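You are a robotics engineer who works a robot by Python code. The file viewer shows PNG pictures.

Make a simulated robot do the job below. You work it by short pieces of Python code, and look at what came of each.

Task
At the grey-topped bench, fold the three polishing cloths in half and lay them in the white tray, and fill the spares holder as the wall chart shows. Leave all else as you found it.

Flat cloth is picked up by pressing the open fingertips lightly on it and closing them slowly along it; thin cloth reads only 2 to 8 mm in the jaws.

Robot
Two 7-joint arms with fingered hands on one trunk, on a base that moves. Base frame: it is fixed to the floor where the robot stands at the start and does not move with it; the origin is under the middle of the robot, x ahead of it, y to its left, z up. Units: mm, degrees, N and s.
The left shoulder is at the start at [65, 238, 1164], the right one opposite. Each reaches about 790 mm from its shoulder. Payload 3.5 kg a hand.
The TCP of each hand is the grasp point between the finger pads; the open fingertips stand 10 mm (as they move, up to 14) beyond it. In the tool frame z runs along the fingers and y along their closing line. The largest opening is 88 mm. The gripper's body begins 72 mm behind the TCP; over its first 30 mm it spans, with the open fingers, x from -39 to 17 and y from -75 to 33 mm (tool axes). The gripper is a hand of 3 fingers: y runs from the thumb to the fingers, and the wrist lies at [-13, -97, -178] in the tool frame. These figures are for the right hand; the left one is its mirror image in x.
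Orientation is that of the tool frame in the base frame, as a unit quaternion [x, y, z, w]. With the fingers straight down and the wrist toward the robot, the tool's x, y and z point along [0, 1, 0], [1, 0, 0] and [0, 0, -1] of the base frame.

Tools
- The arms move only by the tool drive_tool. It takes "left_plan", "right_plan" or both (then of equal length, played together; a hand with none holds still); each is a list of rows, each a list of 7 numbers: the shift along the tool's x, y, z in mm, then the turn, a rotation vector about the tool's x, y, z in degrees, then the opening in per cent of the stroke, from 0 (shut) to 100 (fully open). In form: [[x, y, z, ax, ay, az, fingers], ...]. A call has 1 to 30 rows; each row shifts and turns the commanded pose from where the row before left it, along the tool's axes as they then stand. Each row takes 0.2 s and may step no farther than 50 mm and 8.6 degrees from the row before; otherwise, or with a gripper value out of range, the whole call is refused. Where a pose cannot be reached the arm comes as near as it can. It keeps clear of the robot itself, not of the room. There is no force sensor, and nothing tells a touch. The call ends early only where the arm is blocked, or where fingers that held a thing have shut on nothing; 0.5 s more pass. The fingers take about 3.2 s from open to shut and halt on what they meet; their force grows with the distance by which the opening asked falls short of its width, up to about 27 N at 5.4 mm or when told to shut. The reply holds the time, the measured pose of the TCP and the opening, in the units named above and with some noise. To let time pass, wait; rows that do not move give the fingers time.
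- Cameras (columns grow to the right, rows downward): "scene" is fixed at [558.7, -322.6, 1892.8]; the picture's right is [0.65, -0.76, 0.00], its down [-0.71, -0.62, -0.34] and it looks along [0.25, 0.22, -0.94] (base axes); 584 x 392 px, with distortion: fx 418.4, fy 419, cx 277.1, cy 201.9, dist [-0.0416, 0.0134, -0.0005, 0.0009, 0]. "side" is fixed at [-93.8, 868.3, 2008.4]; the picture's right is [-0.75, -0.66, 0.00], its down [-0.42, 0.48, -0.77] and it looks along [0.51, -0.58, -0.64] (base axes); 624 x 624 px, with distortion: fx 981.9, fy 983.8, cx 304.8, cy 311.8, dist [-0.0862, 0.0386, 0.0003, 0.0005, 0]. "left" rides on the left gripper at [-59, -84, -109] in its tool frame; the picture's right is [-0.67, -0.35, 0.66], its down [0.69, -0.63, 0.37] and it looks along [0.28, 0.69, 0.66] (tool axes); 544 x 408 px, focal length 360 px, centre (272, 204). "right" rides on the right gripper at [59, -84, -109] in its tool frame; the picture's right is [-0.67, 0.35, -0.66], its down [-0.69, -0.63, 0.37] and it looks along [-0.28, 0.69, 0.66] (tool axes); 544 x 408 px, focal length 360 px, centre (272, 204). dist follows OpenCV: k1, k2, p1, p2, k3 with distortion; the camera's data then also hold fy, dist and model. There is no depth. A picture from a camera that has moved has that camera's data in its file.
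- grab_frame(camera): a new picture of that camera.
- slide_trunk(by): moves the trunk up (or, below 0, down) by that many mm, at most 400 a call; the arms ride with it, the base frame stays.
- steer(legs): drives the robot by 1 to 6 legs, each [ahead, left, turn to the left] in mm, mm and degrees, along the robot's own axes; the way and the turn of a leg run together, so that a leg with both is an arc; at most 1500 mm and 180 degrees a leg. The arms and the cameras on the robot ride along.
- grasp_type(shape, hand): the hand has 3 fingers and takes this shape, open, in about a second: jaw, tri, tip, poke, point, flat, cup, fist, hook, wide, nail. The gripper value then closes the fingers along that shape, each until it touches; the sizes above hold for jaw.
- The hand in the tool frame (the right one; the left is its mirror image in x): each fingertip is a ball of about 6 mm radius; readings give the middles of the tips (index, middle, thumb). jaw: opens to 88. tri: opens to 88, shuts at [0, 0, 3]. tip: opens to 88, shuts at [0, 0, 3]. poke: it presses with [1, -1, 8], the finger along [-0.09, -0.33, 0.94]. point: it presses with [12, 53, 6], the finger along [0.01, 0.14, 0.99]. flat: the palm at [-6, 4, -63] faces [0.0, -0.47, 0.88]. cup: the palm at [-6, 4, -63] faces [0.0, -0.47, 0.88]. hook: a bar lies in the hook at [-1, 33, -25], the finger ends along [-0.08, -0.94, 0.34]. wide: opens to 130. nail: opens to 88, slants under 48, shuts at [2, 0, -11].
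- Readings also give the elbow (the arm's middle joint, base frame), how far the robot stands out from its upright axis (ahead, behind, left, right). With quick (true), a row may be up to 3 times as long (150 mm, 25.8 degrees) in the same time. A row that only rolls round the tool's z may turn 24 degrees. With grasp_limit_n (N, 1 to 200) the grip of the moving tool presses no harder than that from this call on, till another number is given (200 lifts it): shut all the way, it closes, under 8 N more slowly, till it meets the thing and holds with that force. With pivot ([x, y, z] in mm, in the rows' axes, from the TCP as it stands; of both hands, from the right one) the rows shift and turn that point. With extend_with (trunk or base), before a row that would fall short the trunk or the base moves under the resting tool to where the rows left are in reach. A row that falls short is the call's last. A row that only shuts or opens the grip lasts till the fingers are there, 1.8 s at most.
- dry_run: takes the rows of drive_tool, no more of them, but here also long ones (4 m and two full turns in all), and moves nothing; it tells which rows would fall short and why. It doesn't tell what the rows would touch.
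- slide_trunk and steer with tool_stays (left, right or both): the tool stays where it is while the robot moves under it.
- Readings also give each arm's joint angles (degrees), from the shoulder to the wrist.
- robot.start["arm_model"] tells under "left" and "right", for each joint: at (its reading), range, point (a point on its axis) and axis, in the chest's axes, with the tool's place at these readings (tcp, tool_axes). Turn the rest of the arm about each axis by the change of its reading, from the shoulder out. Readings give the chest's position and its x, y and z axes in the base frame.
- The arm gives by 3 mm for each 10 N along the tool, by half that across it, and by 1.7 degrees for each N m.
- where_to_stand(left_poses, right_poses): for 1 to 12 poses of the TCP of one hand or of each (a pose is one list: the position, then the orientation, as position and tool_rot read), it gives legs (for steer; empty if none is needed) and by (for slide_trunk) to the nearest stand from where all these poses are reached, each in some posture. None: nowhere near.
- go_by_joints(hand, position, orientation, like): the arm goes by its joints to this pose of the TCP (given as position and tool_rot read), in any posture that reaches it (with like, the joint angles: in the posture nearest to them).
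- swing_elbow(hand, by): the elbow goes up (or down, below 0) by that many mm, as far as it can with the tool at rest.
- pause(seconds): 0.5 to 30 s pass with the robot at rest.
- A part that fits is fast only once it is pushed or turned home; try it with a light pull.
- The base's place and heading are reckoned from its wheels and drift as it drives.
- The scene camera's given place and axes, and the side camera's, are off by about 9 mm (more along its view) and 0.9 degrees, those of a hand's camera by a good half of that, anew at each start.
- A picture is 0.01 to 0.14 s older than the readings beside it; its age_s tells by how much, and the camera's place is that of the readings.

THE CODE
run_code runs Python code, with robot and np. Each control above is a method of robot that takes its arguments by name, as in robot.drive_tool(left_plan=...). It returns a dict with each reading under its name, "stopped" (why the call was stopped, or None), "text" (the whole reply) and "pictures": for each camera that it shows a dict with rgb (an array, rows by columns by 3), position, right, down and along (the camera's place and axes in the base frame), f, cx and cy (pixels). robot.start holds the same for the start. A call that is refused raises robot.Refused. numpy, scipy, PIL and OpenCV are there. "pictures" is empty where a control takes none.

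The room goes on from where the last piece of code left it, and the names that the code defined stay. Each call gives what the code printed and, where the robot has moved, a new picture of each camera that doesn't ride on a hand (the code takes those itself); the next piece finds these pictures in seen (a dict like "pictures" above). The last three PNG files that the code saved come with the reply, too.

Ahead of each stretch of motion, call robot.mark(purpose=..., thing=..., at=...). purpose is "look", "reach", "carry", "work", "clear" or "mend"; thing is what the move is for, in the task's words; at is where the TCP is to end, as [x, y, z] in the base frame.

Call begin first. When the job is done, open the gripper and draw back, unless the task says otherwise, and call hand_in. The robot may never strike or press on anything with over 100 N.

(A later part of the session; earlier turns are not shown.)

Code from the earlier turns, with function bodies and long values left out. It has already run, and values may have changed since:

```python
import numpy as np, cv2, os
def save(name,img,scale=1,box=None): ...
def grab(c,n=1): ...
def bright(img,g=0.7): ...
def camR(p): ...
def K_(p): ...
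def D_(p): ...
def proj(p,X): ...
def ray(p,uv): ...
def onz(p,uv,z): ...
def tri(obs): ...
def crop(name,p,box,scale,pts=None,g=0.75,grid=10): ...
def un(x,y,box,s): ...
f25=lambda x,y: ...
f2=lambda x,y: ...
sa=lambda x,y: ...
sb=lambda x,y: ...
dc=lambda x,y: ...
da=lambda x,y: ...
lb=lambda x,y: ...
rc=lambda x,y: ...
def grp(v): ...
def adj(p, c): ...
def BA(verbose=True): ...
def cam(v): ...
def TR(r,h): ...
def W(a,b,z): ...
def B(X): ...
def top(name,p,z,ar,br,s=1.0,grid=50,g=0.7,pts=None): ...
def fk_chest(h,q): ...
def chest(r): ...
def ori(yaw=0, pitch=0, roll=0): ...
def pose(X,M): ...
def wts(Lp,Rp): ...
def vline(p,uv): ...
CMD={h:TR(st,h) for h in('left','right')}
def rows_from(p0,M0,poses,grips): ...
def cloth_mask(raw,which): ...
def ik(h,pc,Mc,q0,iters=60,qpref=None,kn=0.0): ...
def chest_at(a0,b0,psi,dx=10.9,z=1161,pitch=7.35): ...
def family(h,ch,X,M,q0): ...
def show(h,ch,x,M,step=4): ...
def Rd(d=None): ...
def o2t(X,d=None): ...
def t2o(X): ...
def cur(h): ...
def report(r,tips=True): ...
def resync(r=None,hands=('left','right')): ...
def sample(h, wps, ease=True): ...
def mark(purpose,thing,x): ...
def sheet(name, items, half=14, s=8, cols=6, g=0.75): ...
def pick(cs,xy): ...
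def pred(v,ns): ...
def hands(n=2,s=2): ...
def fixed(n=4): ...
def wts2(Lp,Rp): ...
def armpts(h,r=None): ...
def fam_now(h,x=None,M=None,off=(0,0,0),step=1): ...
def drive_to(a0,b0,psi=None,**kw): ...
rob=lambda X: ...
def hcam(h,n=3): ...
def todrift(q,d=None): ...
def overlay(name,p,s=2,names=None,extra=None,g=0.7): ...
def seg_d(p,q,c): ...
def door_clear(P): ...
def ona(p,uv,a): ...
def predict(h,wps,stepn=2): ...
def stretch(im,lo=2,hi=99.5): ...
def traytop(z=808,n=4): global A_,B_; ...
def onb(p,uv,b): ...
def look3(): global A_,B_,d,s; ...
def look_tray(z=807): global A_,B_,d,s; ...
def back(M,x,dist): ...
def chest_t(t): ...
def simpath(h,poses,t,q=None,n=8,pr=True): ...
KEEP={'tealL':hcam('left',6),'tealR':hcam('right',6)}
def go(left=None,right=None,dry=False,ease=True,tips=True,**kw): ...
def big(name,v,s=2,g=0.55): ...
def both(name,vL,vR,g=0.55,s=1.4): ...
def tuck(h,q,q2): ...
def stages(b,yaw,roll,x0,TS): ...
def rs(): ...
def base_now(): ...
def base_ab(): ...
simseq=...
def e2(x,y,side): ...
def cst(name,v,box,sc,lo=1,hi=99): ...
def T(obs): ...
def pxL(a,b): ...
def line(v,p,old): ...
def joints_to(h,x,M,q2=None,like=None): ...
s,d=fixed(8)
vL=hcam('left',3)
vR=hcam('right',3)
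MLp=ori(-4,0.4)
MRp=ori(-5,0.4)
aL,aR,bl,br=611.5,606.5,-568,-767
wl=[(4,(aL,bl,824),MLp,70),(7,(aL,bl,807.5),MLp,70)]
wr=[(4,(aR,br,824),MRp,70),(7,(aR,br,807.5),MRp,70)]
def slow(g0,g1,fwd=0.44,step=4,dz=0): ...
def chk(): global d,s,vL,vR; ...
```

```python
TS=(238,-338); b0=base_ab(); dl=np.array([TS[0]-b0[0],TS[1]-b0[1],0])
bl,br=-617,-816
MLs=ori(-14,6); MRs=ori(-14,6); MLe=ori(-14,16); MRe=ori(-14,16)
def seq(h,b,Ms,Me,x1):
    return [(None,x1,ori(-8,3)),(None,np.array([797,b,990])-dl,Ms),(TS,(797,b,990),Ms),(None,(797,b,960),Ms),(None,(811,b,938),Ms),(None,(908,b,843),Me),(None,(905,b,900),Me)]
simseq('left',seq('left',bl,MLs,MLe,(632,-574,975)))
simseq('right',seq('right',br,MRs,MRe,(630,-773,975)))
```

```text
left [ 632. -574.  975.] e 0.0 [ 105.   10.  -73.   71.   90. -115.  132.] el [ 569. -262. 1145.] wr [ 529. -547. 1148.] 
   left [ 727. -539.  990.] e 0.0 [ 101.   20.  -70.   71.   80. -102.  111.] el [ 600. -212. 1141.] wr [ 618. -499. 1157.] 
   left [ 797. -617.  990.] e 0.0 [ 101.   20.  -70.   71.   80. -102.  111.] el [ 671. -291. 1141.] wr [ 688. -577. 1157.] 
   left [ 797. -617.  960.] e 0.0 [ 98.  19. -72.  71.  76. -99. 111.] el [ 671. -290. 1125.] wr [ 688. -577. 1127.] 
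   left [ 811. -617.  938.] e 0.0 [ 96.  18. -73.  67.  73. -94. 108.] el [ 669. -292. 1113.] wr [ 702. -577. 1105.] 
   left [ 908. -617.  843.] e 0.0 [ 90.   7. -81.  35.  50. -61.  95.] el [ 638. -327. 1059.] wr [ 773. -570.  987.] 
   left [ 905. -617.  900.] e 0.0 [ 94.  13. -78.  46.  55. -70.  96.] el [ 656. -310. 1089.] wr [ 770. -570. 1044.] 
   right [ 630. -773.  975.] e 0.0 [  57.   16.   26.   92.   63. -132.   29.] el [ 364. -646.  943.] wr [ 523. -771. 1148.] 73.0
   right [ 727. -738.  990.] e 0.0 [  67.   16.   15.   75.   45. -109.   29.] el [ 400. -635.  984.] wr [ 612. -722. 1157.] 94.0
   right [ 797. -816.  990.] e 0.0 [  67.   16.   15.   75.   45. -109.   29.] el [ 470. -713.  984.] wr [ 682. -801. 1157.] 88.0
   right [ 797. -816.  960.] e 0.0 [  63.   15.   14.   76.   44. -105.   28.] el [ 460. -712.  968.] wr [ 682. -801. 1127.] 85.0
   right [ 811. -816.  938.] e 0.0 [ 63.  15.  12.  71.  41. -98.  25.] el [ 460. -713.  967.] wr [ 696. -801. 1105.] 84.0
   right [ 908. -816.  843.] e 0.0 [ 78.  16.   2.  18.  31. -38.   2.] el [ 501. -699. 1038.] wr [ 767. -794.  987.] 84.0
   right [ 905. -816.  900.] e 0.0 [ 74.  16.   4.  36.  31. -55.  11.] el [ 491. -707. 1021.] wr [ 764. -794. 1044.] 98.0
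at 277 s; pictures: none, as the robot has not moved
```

```python
mark('carry','pink polishing cloth',(797,-716,990))
TS=(239,-340); b0=base_ab(); dl=np.array([TS[0]-b0[0],TS[1]-b0[1],0])
MLs=ori(-12,8); MRs=ori(-14,8)
wl=[(6,(630,-575,968),ori(-7,3),0),(12,tuple(np.array([797,bl,992])-dl),MLs,0)]
wr=[(6,(627,-774,968),ori(-9,3),0),(12,tuple(np.array([797,br,992])-dl),MRs,0)]
rr=go(left=wl,right=wr,dry=True)
assert rr['text'].startswith('every')
r=go(left=wl,right=wr)
cl=door_clear(armpts('right')+dl); print(cl)
if cl>=76 and not r['stopped']:
    r=drive_to(*TS); rs(); print(door_clear(armpts('right')))
vL=hcam('left',3); vR=hcam('right',3); both('e.png',vL,vR)
s,d=fixed(8)
cst('c.png',s,(340,160,490,280),7); cst('d.png',d,(240,130,370,300),6)
```

```text
left max step 27.5 1.6
right max step 27.6 1.6
every row is in reach
t 279.6 stopped None base [ 167.6 -259.9] -20.8 chest [ 192. -273. 1120.] out [720.0, 250.0, 300.0, 330.0]
  left [ 726.7 -535.9  993. ] err [1.2 1.  1. ] [ 0.1 -0.1  0. ] w 0.0 el [ 600. -208. 1147.] q [ 102   21  -72   74   80 -104  116]
      tips [[-6.2, 4.9, 4.4], [9.1, 2.0, 3.8], [-0.2, -6.0, 4.0]]
  right [ 726.  -736.   992.1] err [ 0.4 -0.1  0.1] [-0.1  0.2 -0. ] w 0.0 el [ 396. -631.  978.] q [  66   15   16   79   45 -110   30]
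      tips [[6.1, 0.3, 2.7], [-9.1, 2.3, 5.8], [-0.4, -9.8, 3.2]]
88.0
t 281.4 stopped None base [ 236.8 -342.5] -21.0 chest [ 263. -353. 1120.] out [720.0, 230.0, 300.0, 330.0]
  left [ 797.9 -615.9  992.9] err [4.1 5.6 0.9] [ 0.1 -0.1  0.2] w 0.0 el [ 671. -289. 1147.] q [ 102   21  -72   74   80 -104  116]
  right [ 797.3 -815.8  992.3] err [4.1 4.7 0.3] [-0.1  0.2  0.3] w 0.0 el [ 468. -710.  978.] q [  66   15   16   79   45 -110   30]
88.0
at 283 s; pictures: scene, side, e.png, c.png, d.png
```

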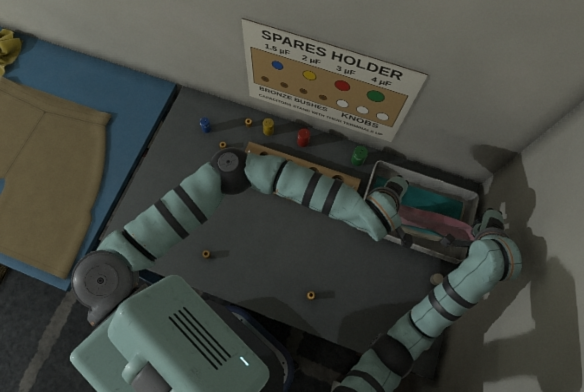

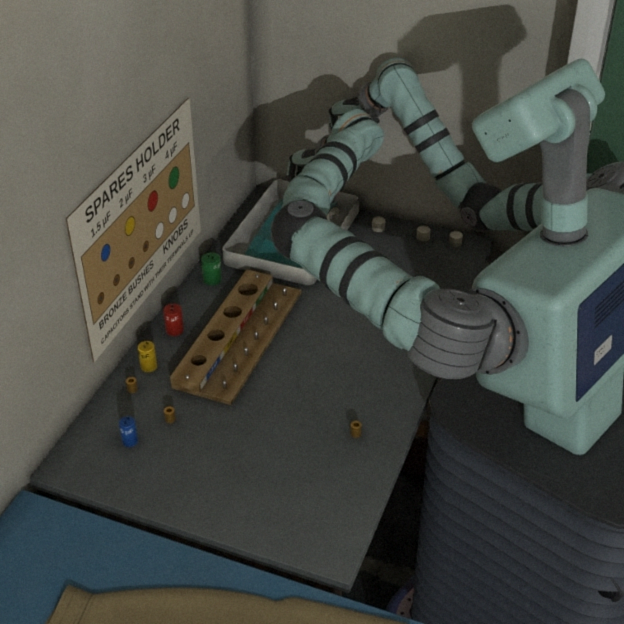

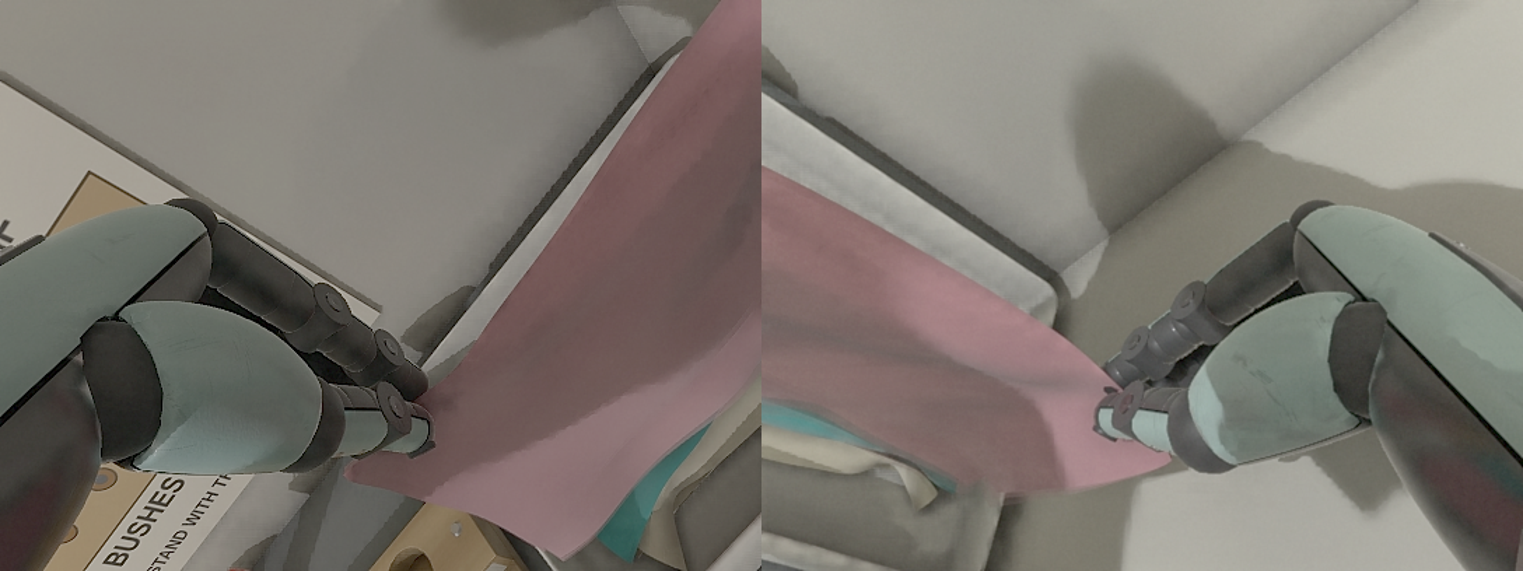

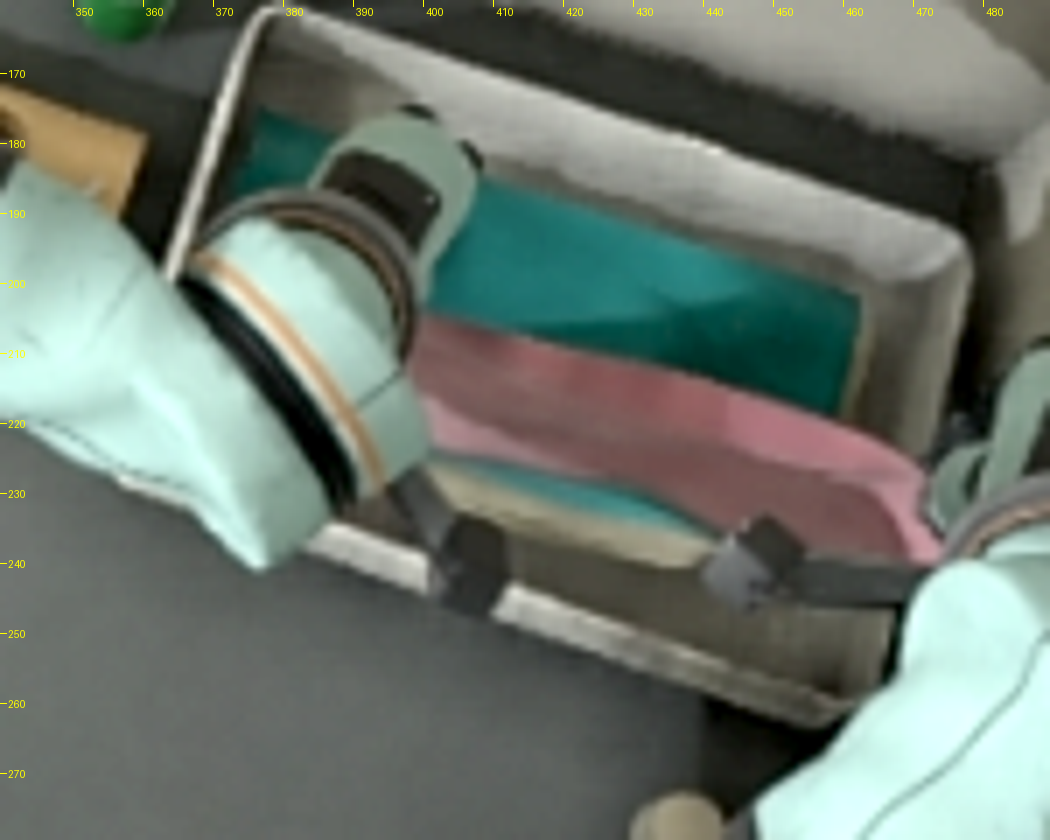

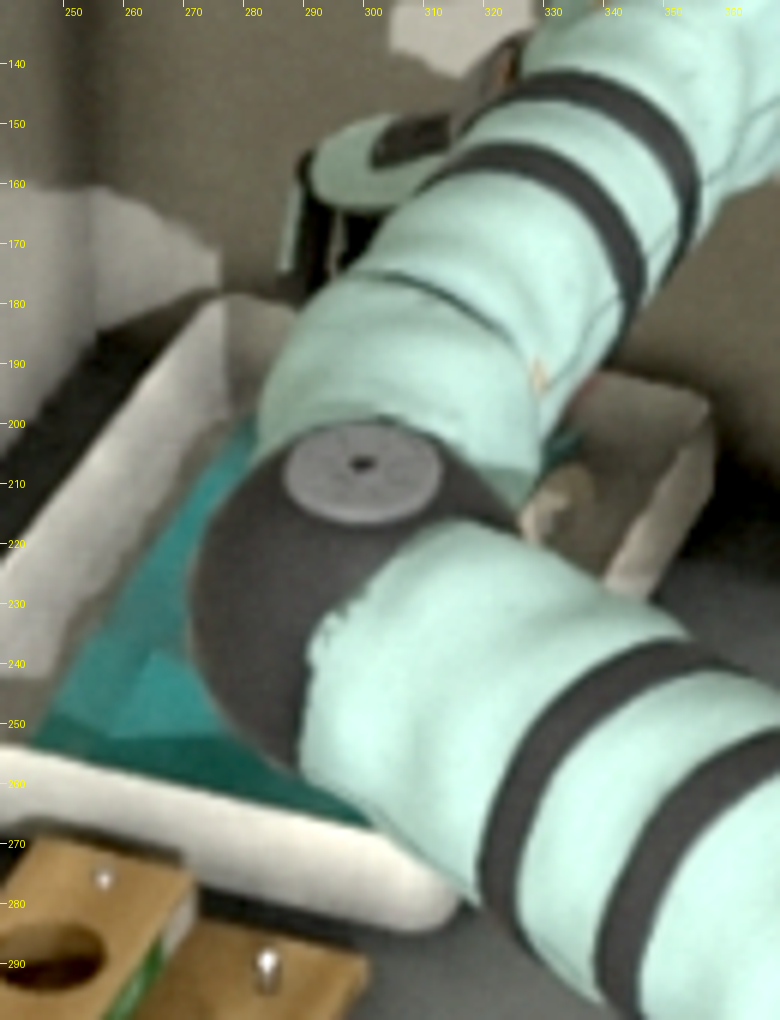

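```python
for p in ((562,560),(600,525),(640,478),(700,427),(760,385)):
    print('L near',[ona(vL,e2(*p,'L'),a).round(0).tolist() for a in (785,795,805)])
for p in ((665,460),(705,430)):
    print('L far',[ona(vL,e2(*p,'L'),a).round(0).tolist() for a in (795,805,815)])
for p in ((765,400),(850,428),(950,485),(1010,497)):
    print('R',[ona(vR,e2(*p,'R'),a).round(0).tolist() for a in (785,795,805)])
for p in ((402,224),(415,226),(430,229.5),(442,236)):
    print('scene',[ona(s,p,a).round(0).tolist() for a in (785,795,805)])
big('a.png',vL); big('b.png',vR)
```

```text
L near [[785.0, -590.0, 879.0], [795.0, -583.0, 856.0], [805.0, -576.0, 833.0]]
L near [[785.0, -610.0, 874.0], [795.0, -605.0, 851.0], [805.0, -600.0, 827.0]]
L near [[785.0, -635.0, 875.0], [795.0, -633.0, 852.0], [805.0, -630.0, 829.0]]
L near [[785.0, -665.0, 866.0], [795.0, -666.0, 842.0], [805.0, -667.0, 818.0]]
L near [[785.0, -693.0, 852.0], [795.0, -697.0, 826.0], [805.0, -701.0, 800.0]]
L far [[795.0, -645.0, 846.0], [805.0, -644.0, 822.0], [815.0, -643.0, 798.0]]
L far [[795.0, -666.0, 836.0], [805.0, -667.0, 812.0], [815.0, -668.0, 787.0]]
R [[785.0, -738.0, 902.0], [795.0, -739.0, 876.0], [805.0, -740.0, 849.0]]
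R [[785.0, -764.0, 907.0], [795.0, -769.0, 881.0], [805.0, -773.0, 855.0]]
R [[785.0, -810.0, 892.0], [795.0, -821.0, 864.0], [805.0, -832.0, 836.0]]
R [[785.0, -831.0, 903.0], [795.0, -845.0, 877.0], [805.0, -859.0, 850.0]]
scene [[785.0, -683.0, 877.0], [795.0, -688.0, 851.0], [805.0, -693.0, 824.0]]
scene [[785.0, -712.0, 894.0], [795.0, -717.0, 868.0], [805.0, -723.0, 841.0]]
scene [[785.0, -746.0, 905.0], [795.0, -752.0, 879.0], [805.0, -759.0, 853.0]]
scene [[785.0, -782.0, 890.0], [795.0, -789.0, 863.0], [805.0, -796.0, 837.0]]
at 283 s; pictures: a.png, b.png
```

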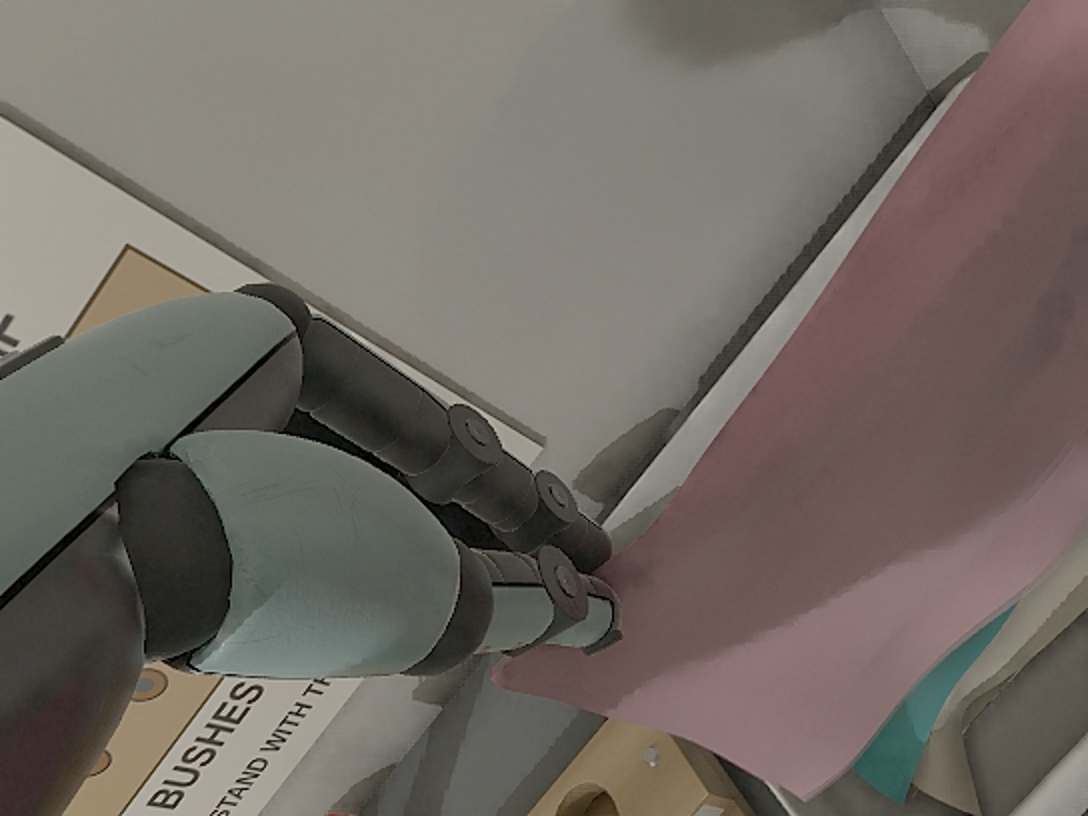

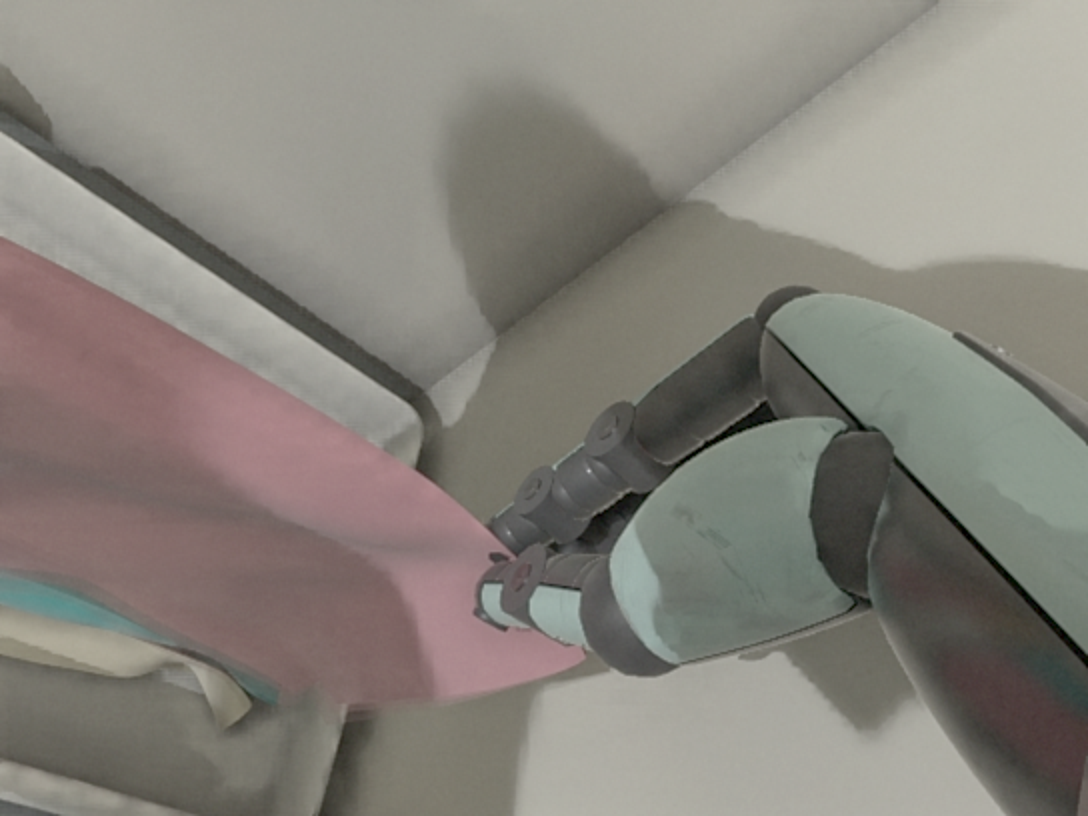

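```python
mark('work','pink polishing cloth',(912,-716,845))
MLe=ori(-14,23); MRe=ori(-14,24)
wl=[(3,(806,bl,964),MLs,0),(6,(820,bl,939),MLs,0),(17,(910,bl,846),MLe,0)]
wr=[(3,(807,br,965),MRs,0),(6,(821,br,941),MRs,0),(17,(912,br,846),MRe,0)]
predict('right',wr,3); predict('left',wl,17)
rr=go(left=wl,right=wr,dry=True)
assert rr['text'].startswith('every')
r=go(left=wl,right=wr)
vL=hcam('left',3); vR=hcam('right',3); both('e.png',vL,vR)
s,d=fixed(8)
cst('d.png',d,(220,190,320,280),9); top('c.png',s,825,(740,980),(-890,-550),3,20,0.55)
```

```text
right 3 e 0.0 [  64.   15.   14.   76.   43. -103.   27.] el [ 464. -712.  968.] wr [ 684. -798. 1131.] 86.0
   right 6 e 0.0 [ 63.  15.  12.  71.  40. -96.  25.] el [ 462. -712.  967.] wr [ 698. -798. 1107.] 85.0
   right 9 e 0.0 [ 63.  15.   9.  64.  36. -82.  20.] el [ 462. -712.  966.] wr [ 716. -796. 1070.] 85.0
   right 12 e 0.0 [ 63.  15.   5.  54.  31. -61.  14.] el [ 464. -709.  966.] wr [ 733. -792. 1021.] 88.0
   right 15 e 0.0 [ 65.  15.   2.  42.  27. -43.   9.] el [ 472. -705.  976.] wr [ 746. -789.  981.] 93.0
   right 17 e 0.0 [ 67.  15.   2.  38.  27. -38.   7.] el [ 475. -704.  981.] wr [ 750. -788.  971.] 95.0
   left 17 e 0.0 [ 89.  11. -86.  46.  42. -65. 109.] el [ 651. -311. 1058.] wr [ 756. -565.  974.] 
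left max step 15.7 2.1
right max step 16.0 2.2
every row is in reach
t 287.3 stopped None base [ 236.7 -342.4] -21.0 chest [ 263. -353. 1120.] out [820.0, 230.0, 300.0, 310.0]
  left [ 911.2 -617.8  845.7] err [ 1.2 -0.8 -0.3] [-0. -0.  0.] w 0.0 el [ 648. -311. 1056.] q [ 89  10 -84  44  40 -65 107]
      tips [[-6.2, 4.9, 4.4], [8.7, 2.4, 3.4], [-0.2, -6.0, 4.0]]
  right [ 912.  -816.1  846.1] err [-0.  -0.1  0.1] [0.1 0.2 0. ] w 0.0 el [ 475. -702.  984.] q [ 67  15   2  37  27 -38   6]
      tips [[4.8, -0.7, 2.5], [-9.1, 2.3, 5.8], [-0.4, -9.8, 3.2]]
at 287 s; pictures: scene, side, e.png, d.png, c.png
```

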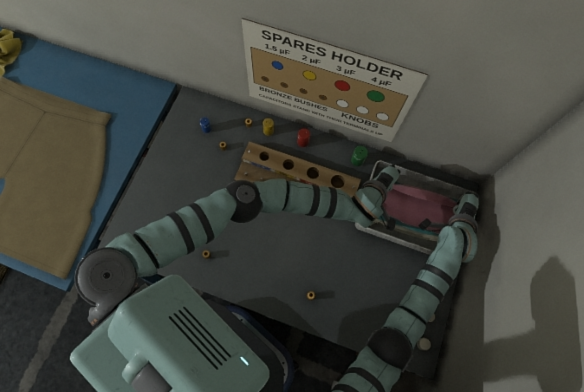

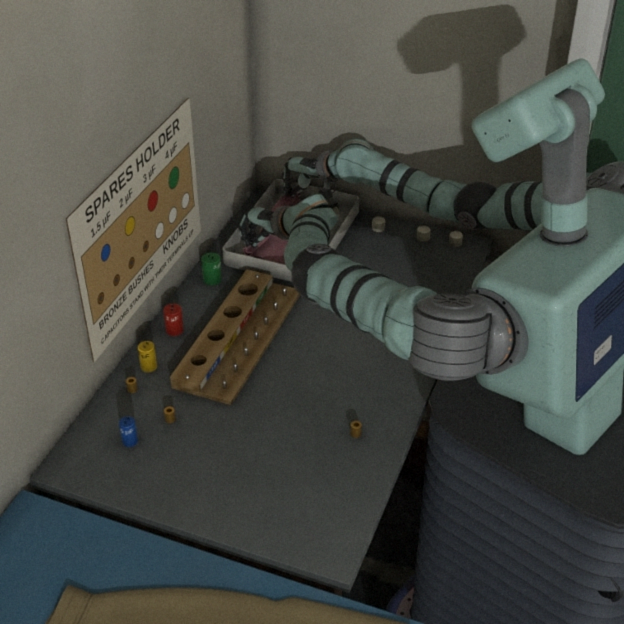

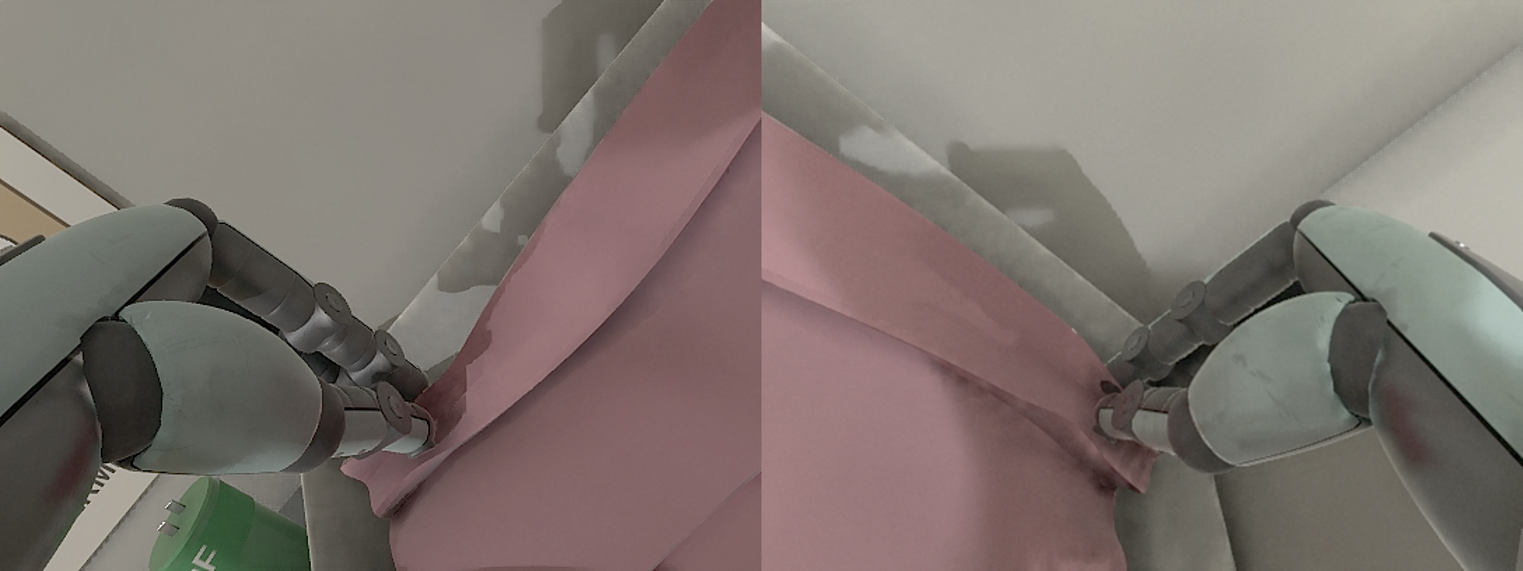

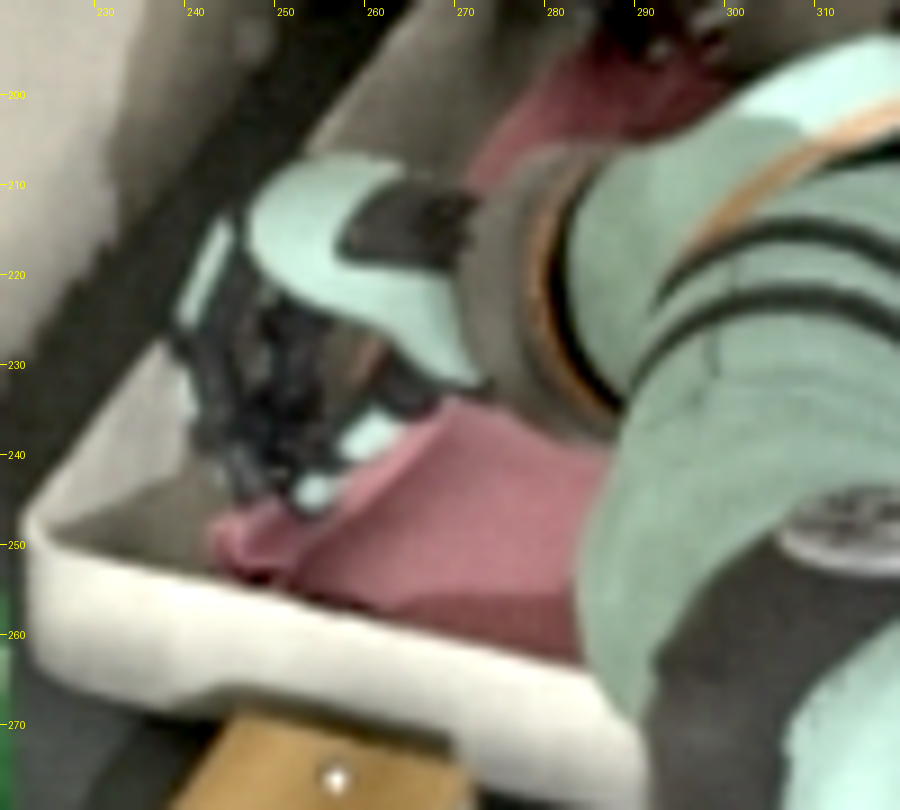

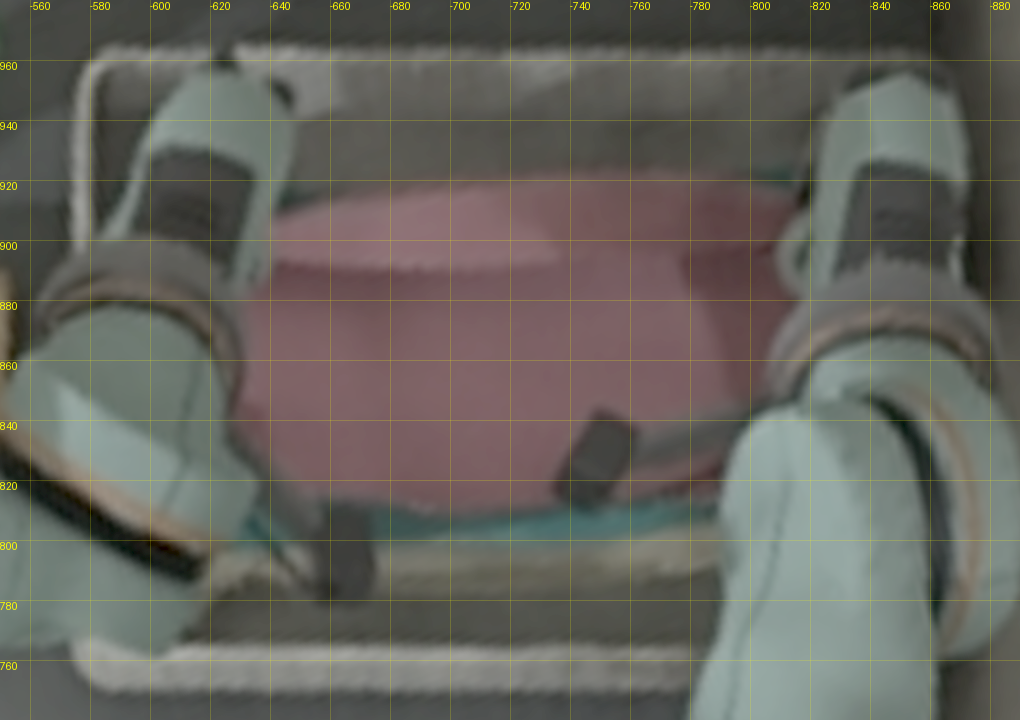

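```python
MLe=ori(-14,29); MRe=ori(-14,30)
wl=[(5,(930,bl+1,847),MLe,0)]; wr=[(5,(931,br-1,847),MRe,0)]
predict('right',wr,5); predict('left',wl,5)
rr=go(left=wl,right=wr,dry=True)
assert rr['text'].startswith('every')
r=go(left=wl,right=wr)
vL=hcam('left',3); vR=hcam('right',3); both('e.png',vL,vR)
s,d=fixed(8)
cst('d.png',d,(220,190,320,280),9); top('c.png',s,825,(740,980),(-890,-550),3,20,0.55)
```

```text
right 5 e 0.0 [ 71.  15.  -1.  27.  28. -23.  -1.] el [ 488. -700. 1001.] wr [ 758. -786.  956.] 101.0
   left 5 e 0.0 [ 88.   9. -86.  40.  33. -61. 112.] el [ 645. -316. 1049.] wr [ 765. -561.  959.] 
left max step 5.9 1.8
right max step 5.6 1.8
every row is in reach
t 289.4 stopped None base [ 236.7 -342.4] -21.0 chest [ 263. -353. 1120.] out [840.0, 230.0, 310.0, 310.0]
  left [ 930.6 -616.5  846.9] err [ 0.6 -0.5 -0.1] [0.  0.  0.1] w 0.0 el [ 642. -316. 1049.] q [ 88   9 -86  40  32 -61 112]
      tips [[-6.2, 4.9, 4.4], [8.7, 2.4, 3.4], [-0.2, -6.0, 4.0]]
  right [ 931.  -816.8  846.9] err [ 0.   0.2 -0.1] [-0.1 -0.1  0. ] w 0.0 el [ 486. -699. 1001.] q [ 71  14   0  27  28 -22  -1]
      tips [[4.8, -0.7, 2.5], [-9.1, 2.3, 5.8], [-0.4, -9.8, 3.2]]
at 289 s; pictures: scene, side, e.png, d.png, c.png
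```

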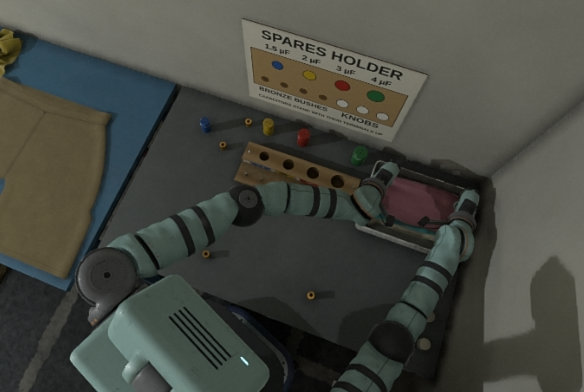

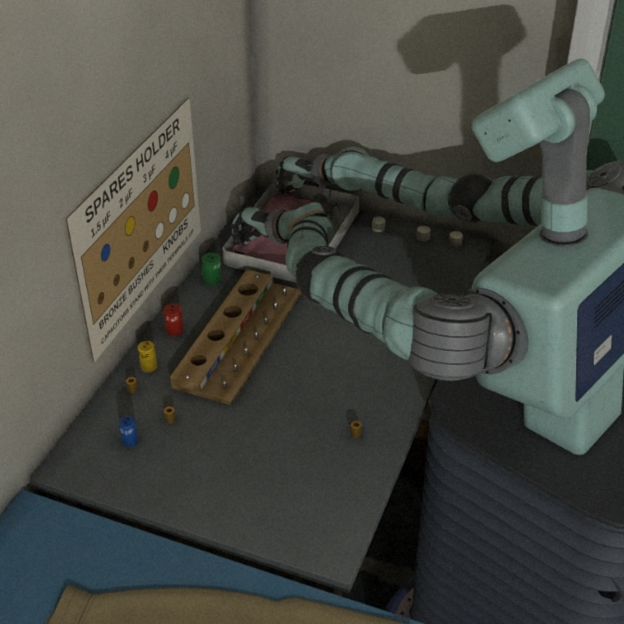

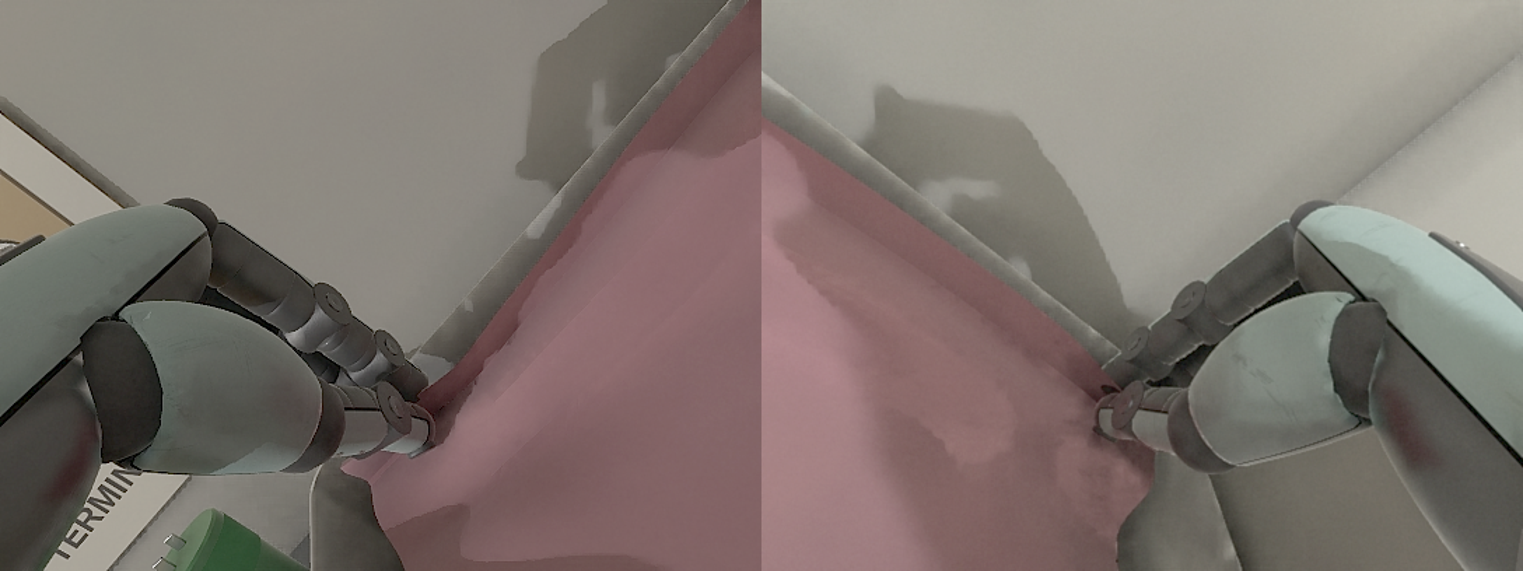

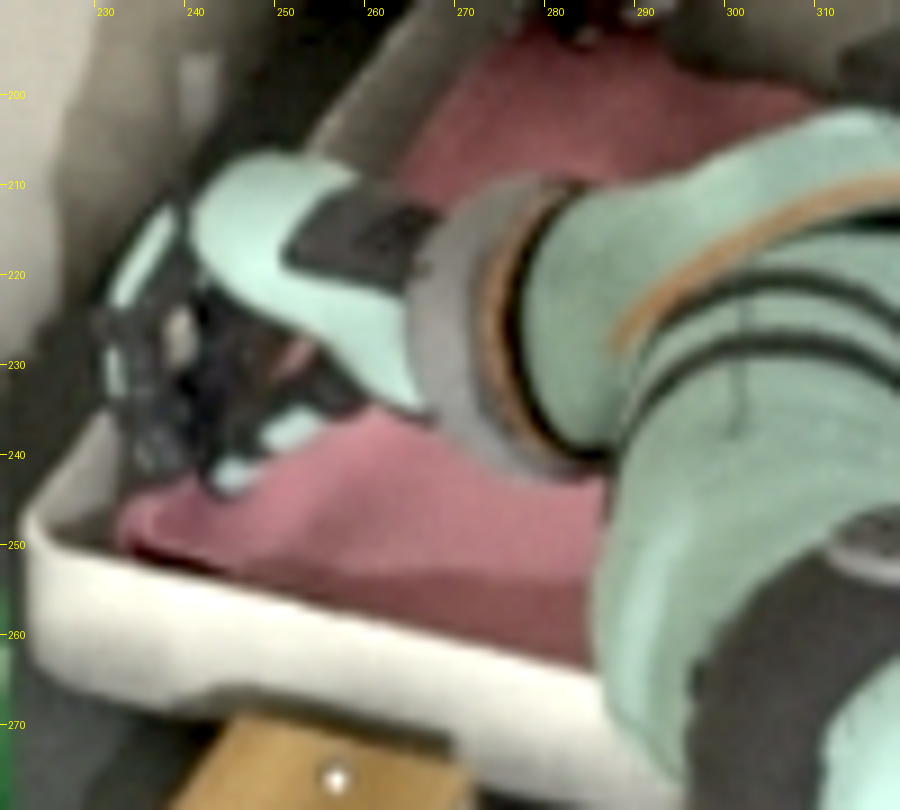

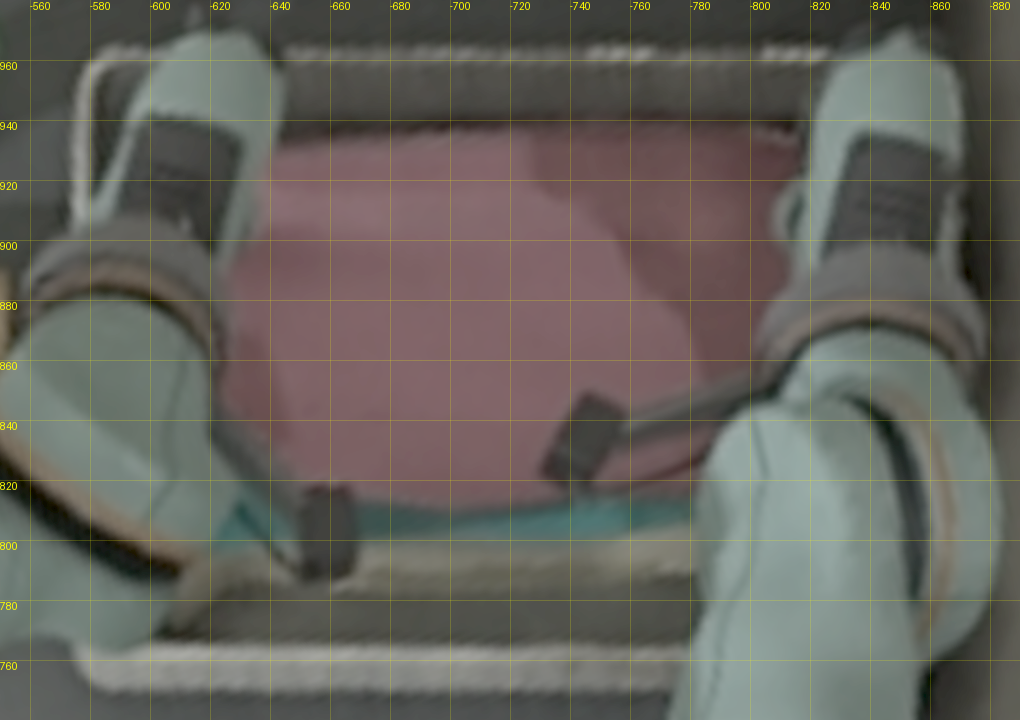

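```python
mark('clear','pink polishing cloth',(800,-700,930))
r=go(left=[(1,None,None,24)],right=[(1,None,None,24)],tips=False)
wl=[(3,(922,bl,880),MLe,32),(10,(800,-600,935),ori(-14,10),45)]
wr=[(3,(922,br,880),MRe,32),(10,(805,-790,935),ori(-18,10),45)]
predict('right',wr,3)
r=go(left=wl,right=wr,tips=False)
print(door_clear(armpts('right')))
vL=hcam('left',5); vR=hcam('right',5); both('e.png',vL,vR)
KEEP['trayL']=vL; KEEP['trayR']=vR
s,d=fixed(8)
top('c.png',vL,826,(770,970),(-860,-560),3.5,20,0.5)
top('d.png',vR,826,(770,970),(-880,-580),3.5,20,0.5)
```

```text
t 290.7 stopped None base [ 236.7 -342.4] -21.0 chest [ 263. -353. 1120.] out [850.0, 230.0, 310.0, 310.0]
  left [ 930.6 -616.5  846.8] err [ 0.6 -0.5 -0.2] [-0. -0.  0.] w 22.0 el [ 642. -316. 1049.] q [ 88   9 -86  40  32 -61 112]
  right [ 931.1 -816.8  846.9] err [ 0.1  0.2 -0.1] [-0.1 -0.1  0.1] w 20.9 el [ 486. -699. 1001.] q [ 71  14   0  27  28 -22  -1]
   right 3 e 0.0 [ 66.  15.   2.  43.  25. -36.   7.] el [ 474. -704.  978.] wr [ 749. -785.  988.] 95.0
   right 6 e 0.0 [ 60.  13.   7.  66.  27. -65.  18.] el [ 454. -699.  947.] wr [ 715. -774. 1042.] 92.0
   right 9 e 0.0 [ 58.   9.  12.  81.  33. -96.  29.] el [ 453. -685.  938.] wr [ 683. -763. 1092.] 101.0
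   right 10 e 0.0 [ 59.   9.  13.  82.  33. -99.  30.] el [ 454. -683.  938.] wr [ 680. -762. 1097.] 103.0
t 293.7 stopped None base [ 236.7 -342.4] -21.0 chest [ 263. -352. 1120.] out [740.0, 230.0, 310.0, 310.0]
  left [ 800.2 -600.8  934.5] err [ 0.2 -0.8 -0.5] [ 0.2 -0.1  0.1] w 38.2 el [ 680. -269. 1110.] q [  95   23  -74   79   70 -100  117]
  right [ 802.4 -788.7  935.6] err [-2.6  1.3  0.6] [-0.2  0.  -0.2] w 38.9 el [ 446. -693.  936.] q [ 57  11   9  83  36 -99  33]
93.0
at 294 s; pictures: scene, side, e.png, c.png, d.png
```

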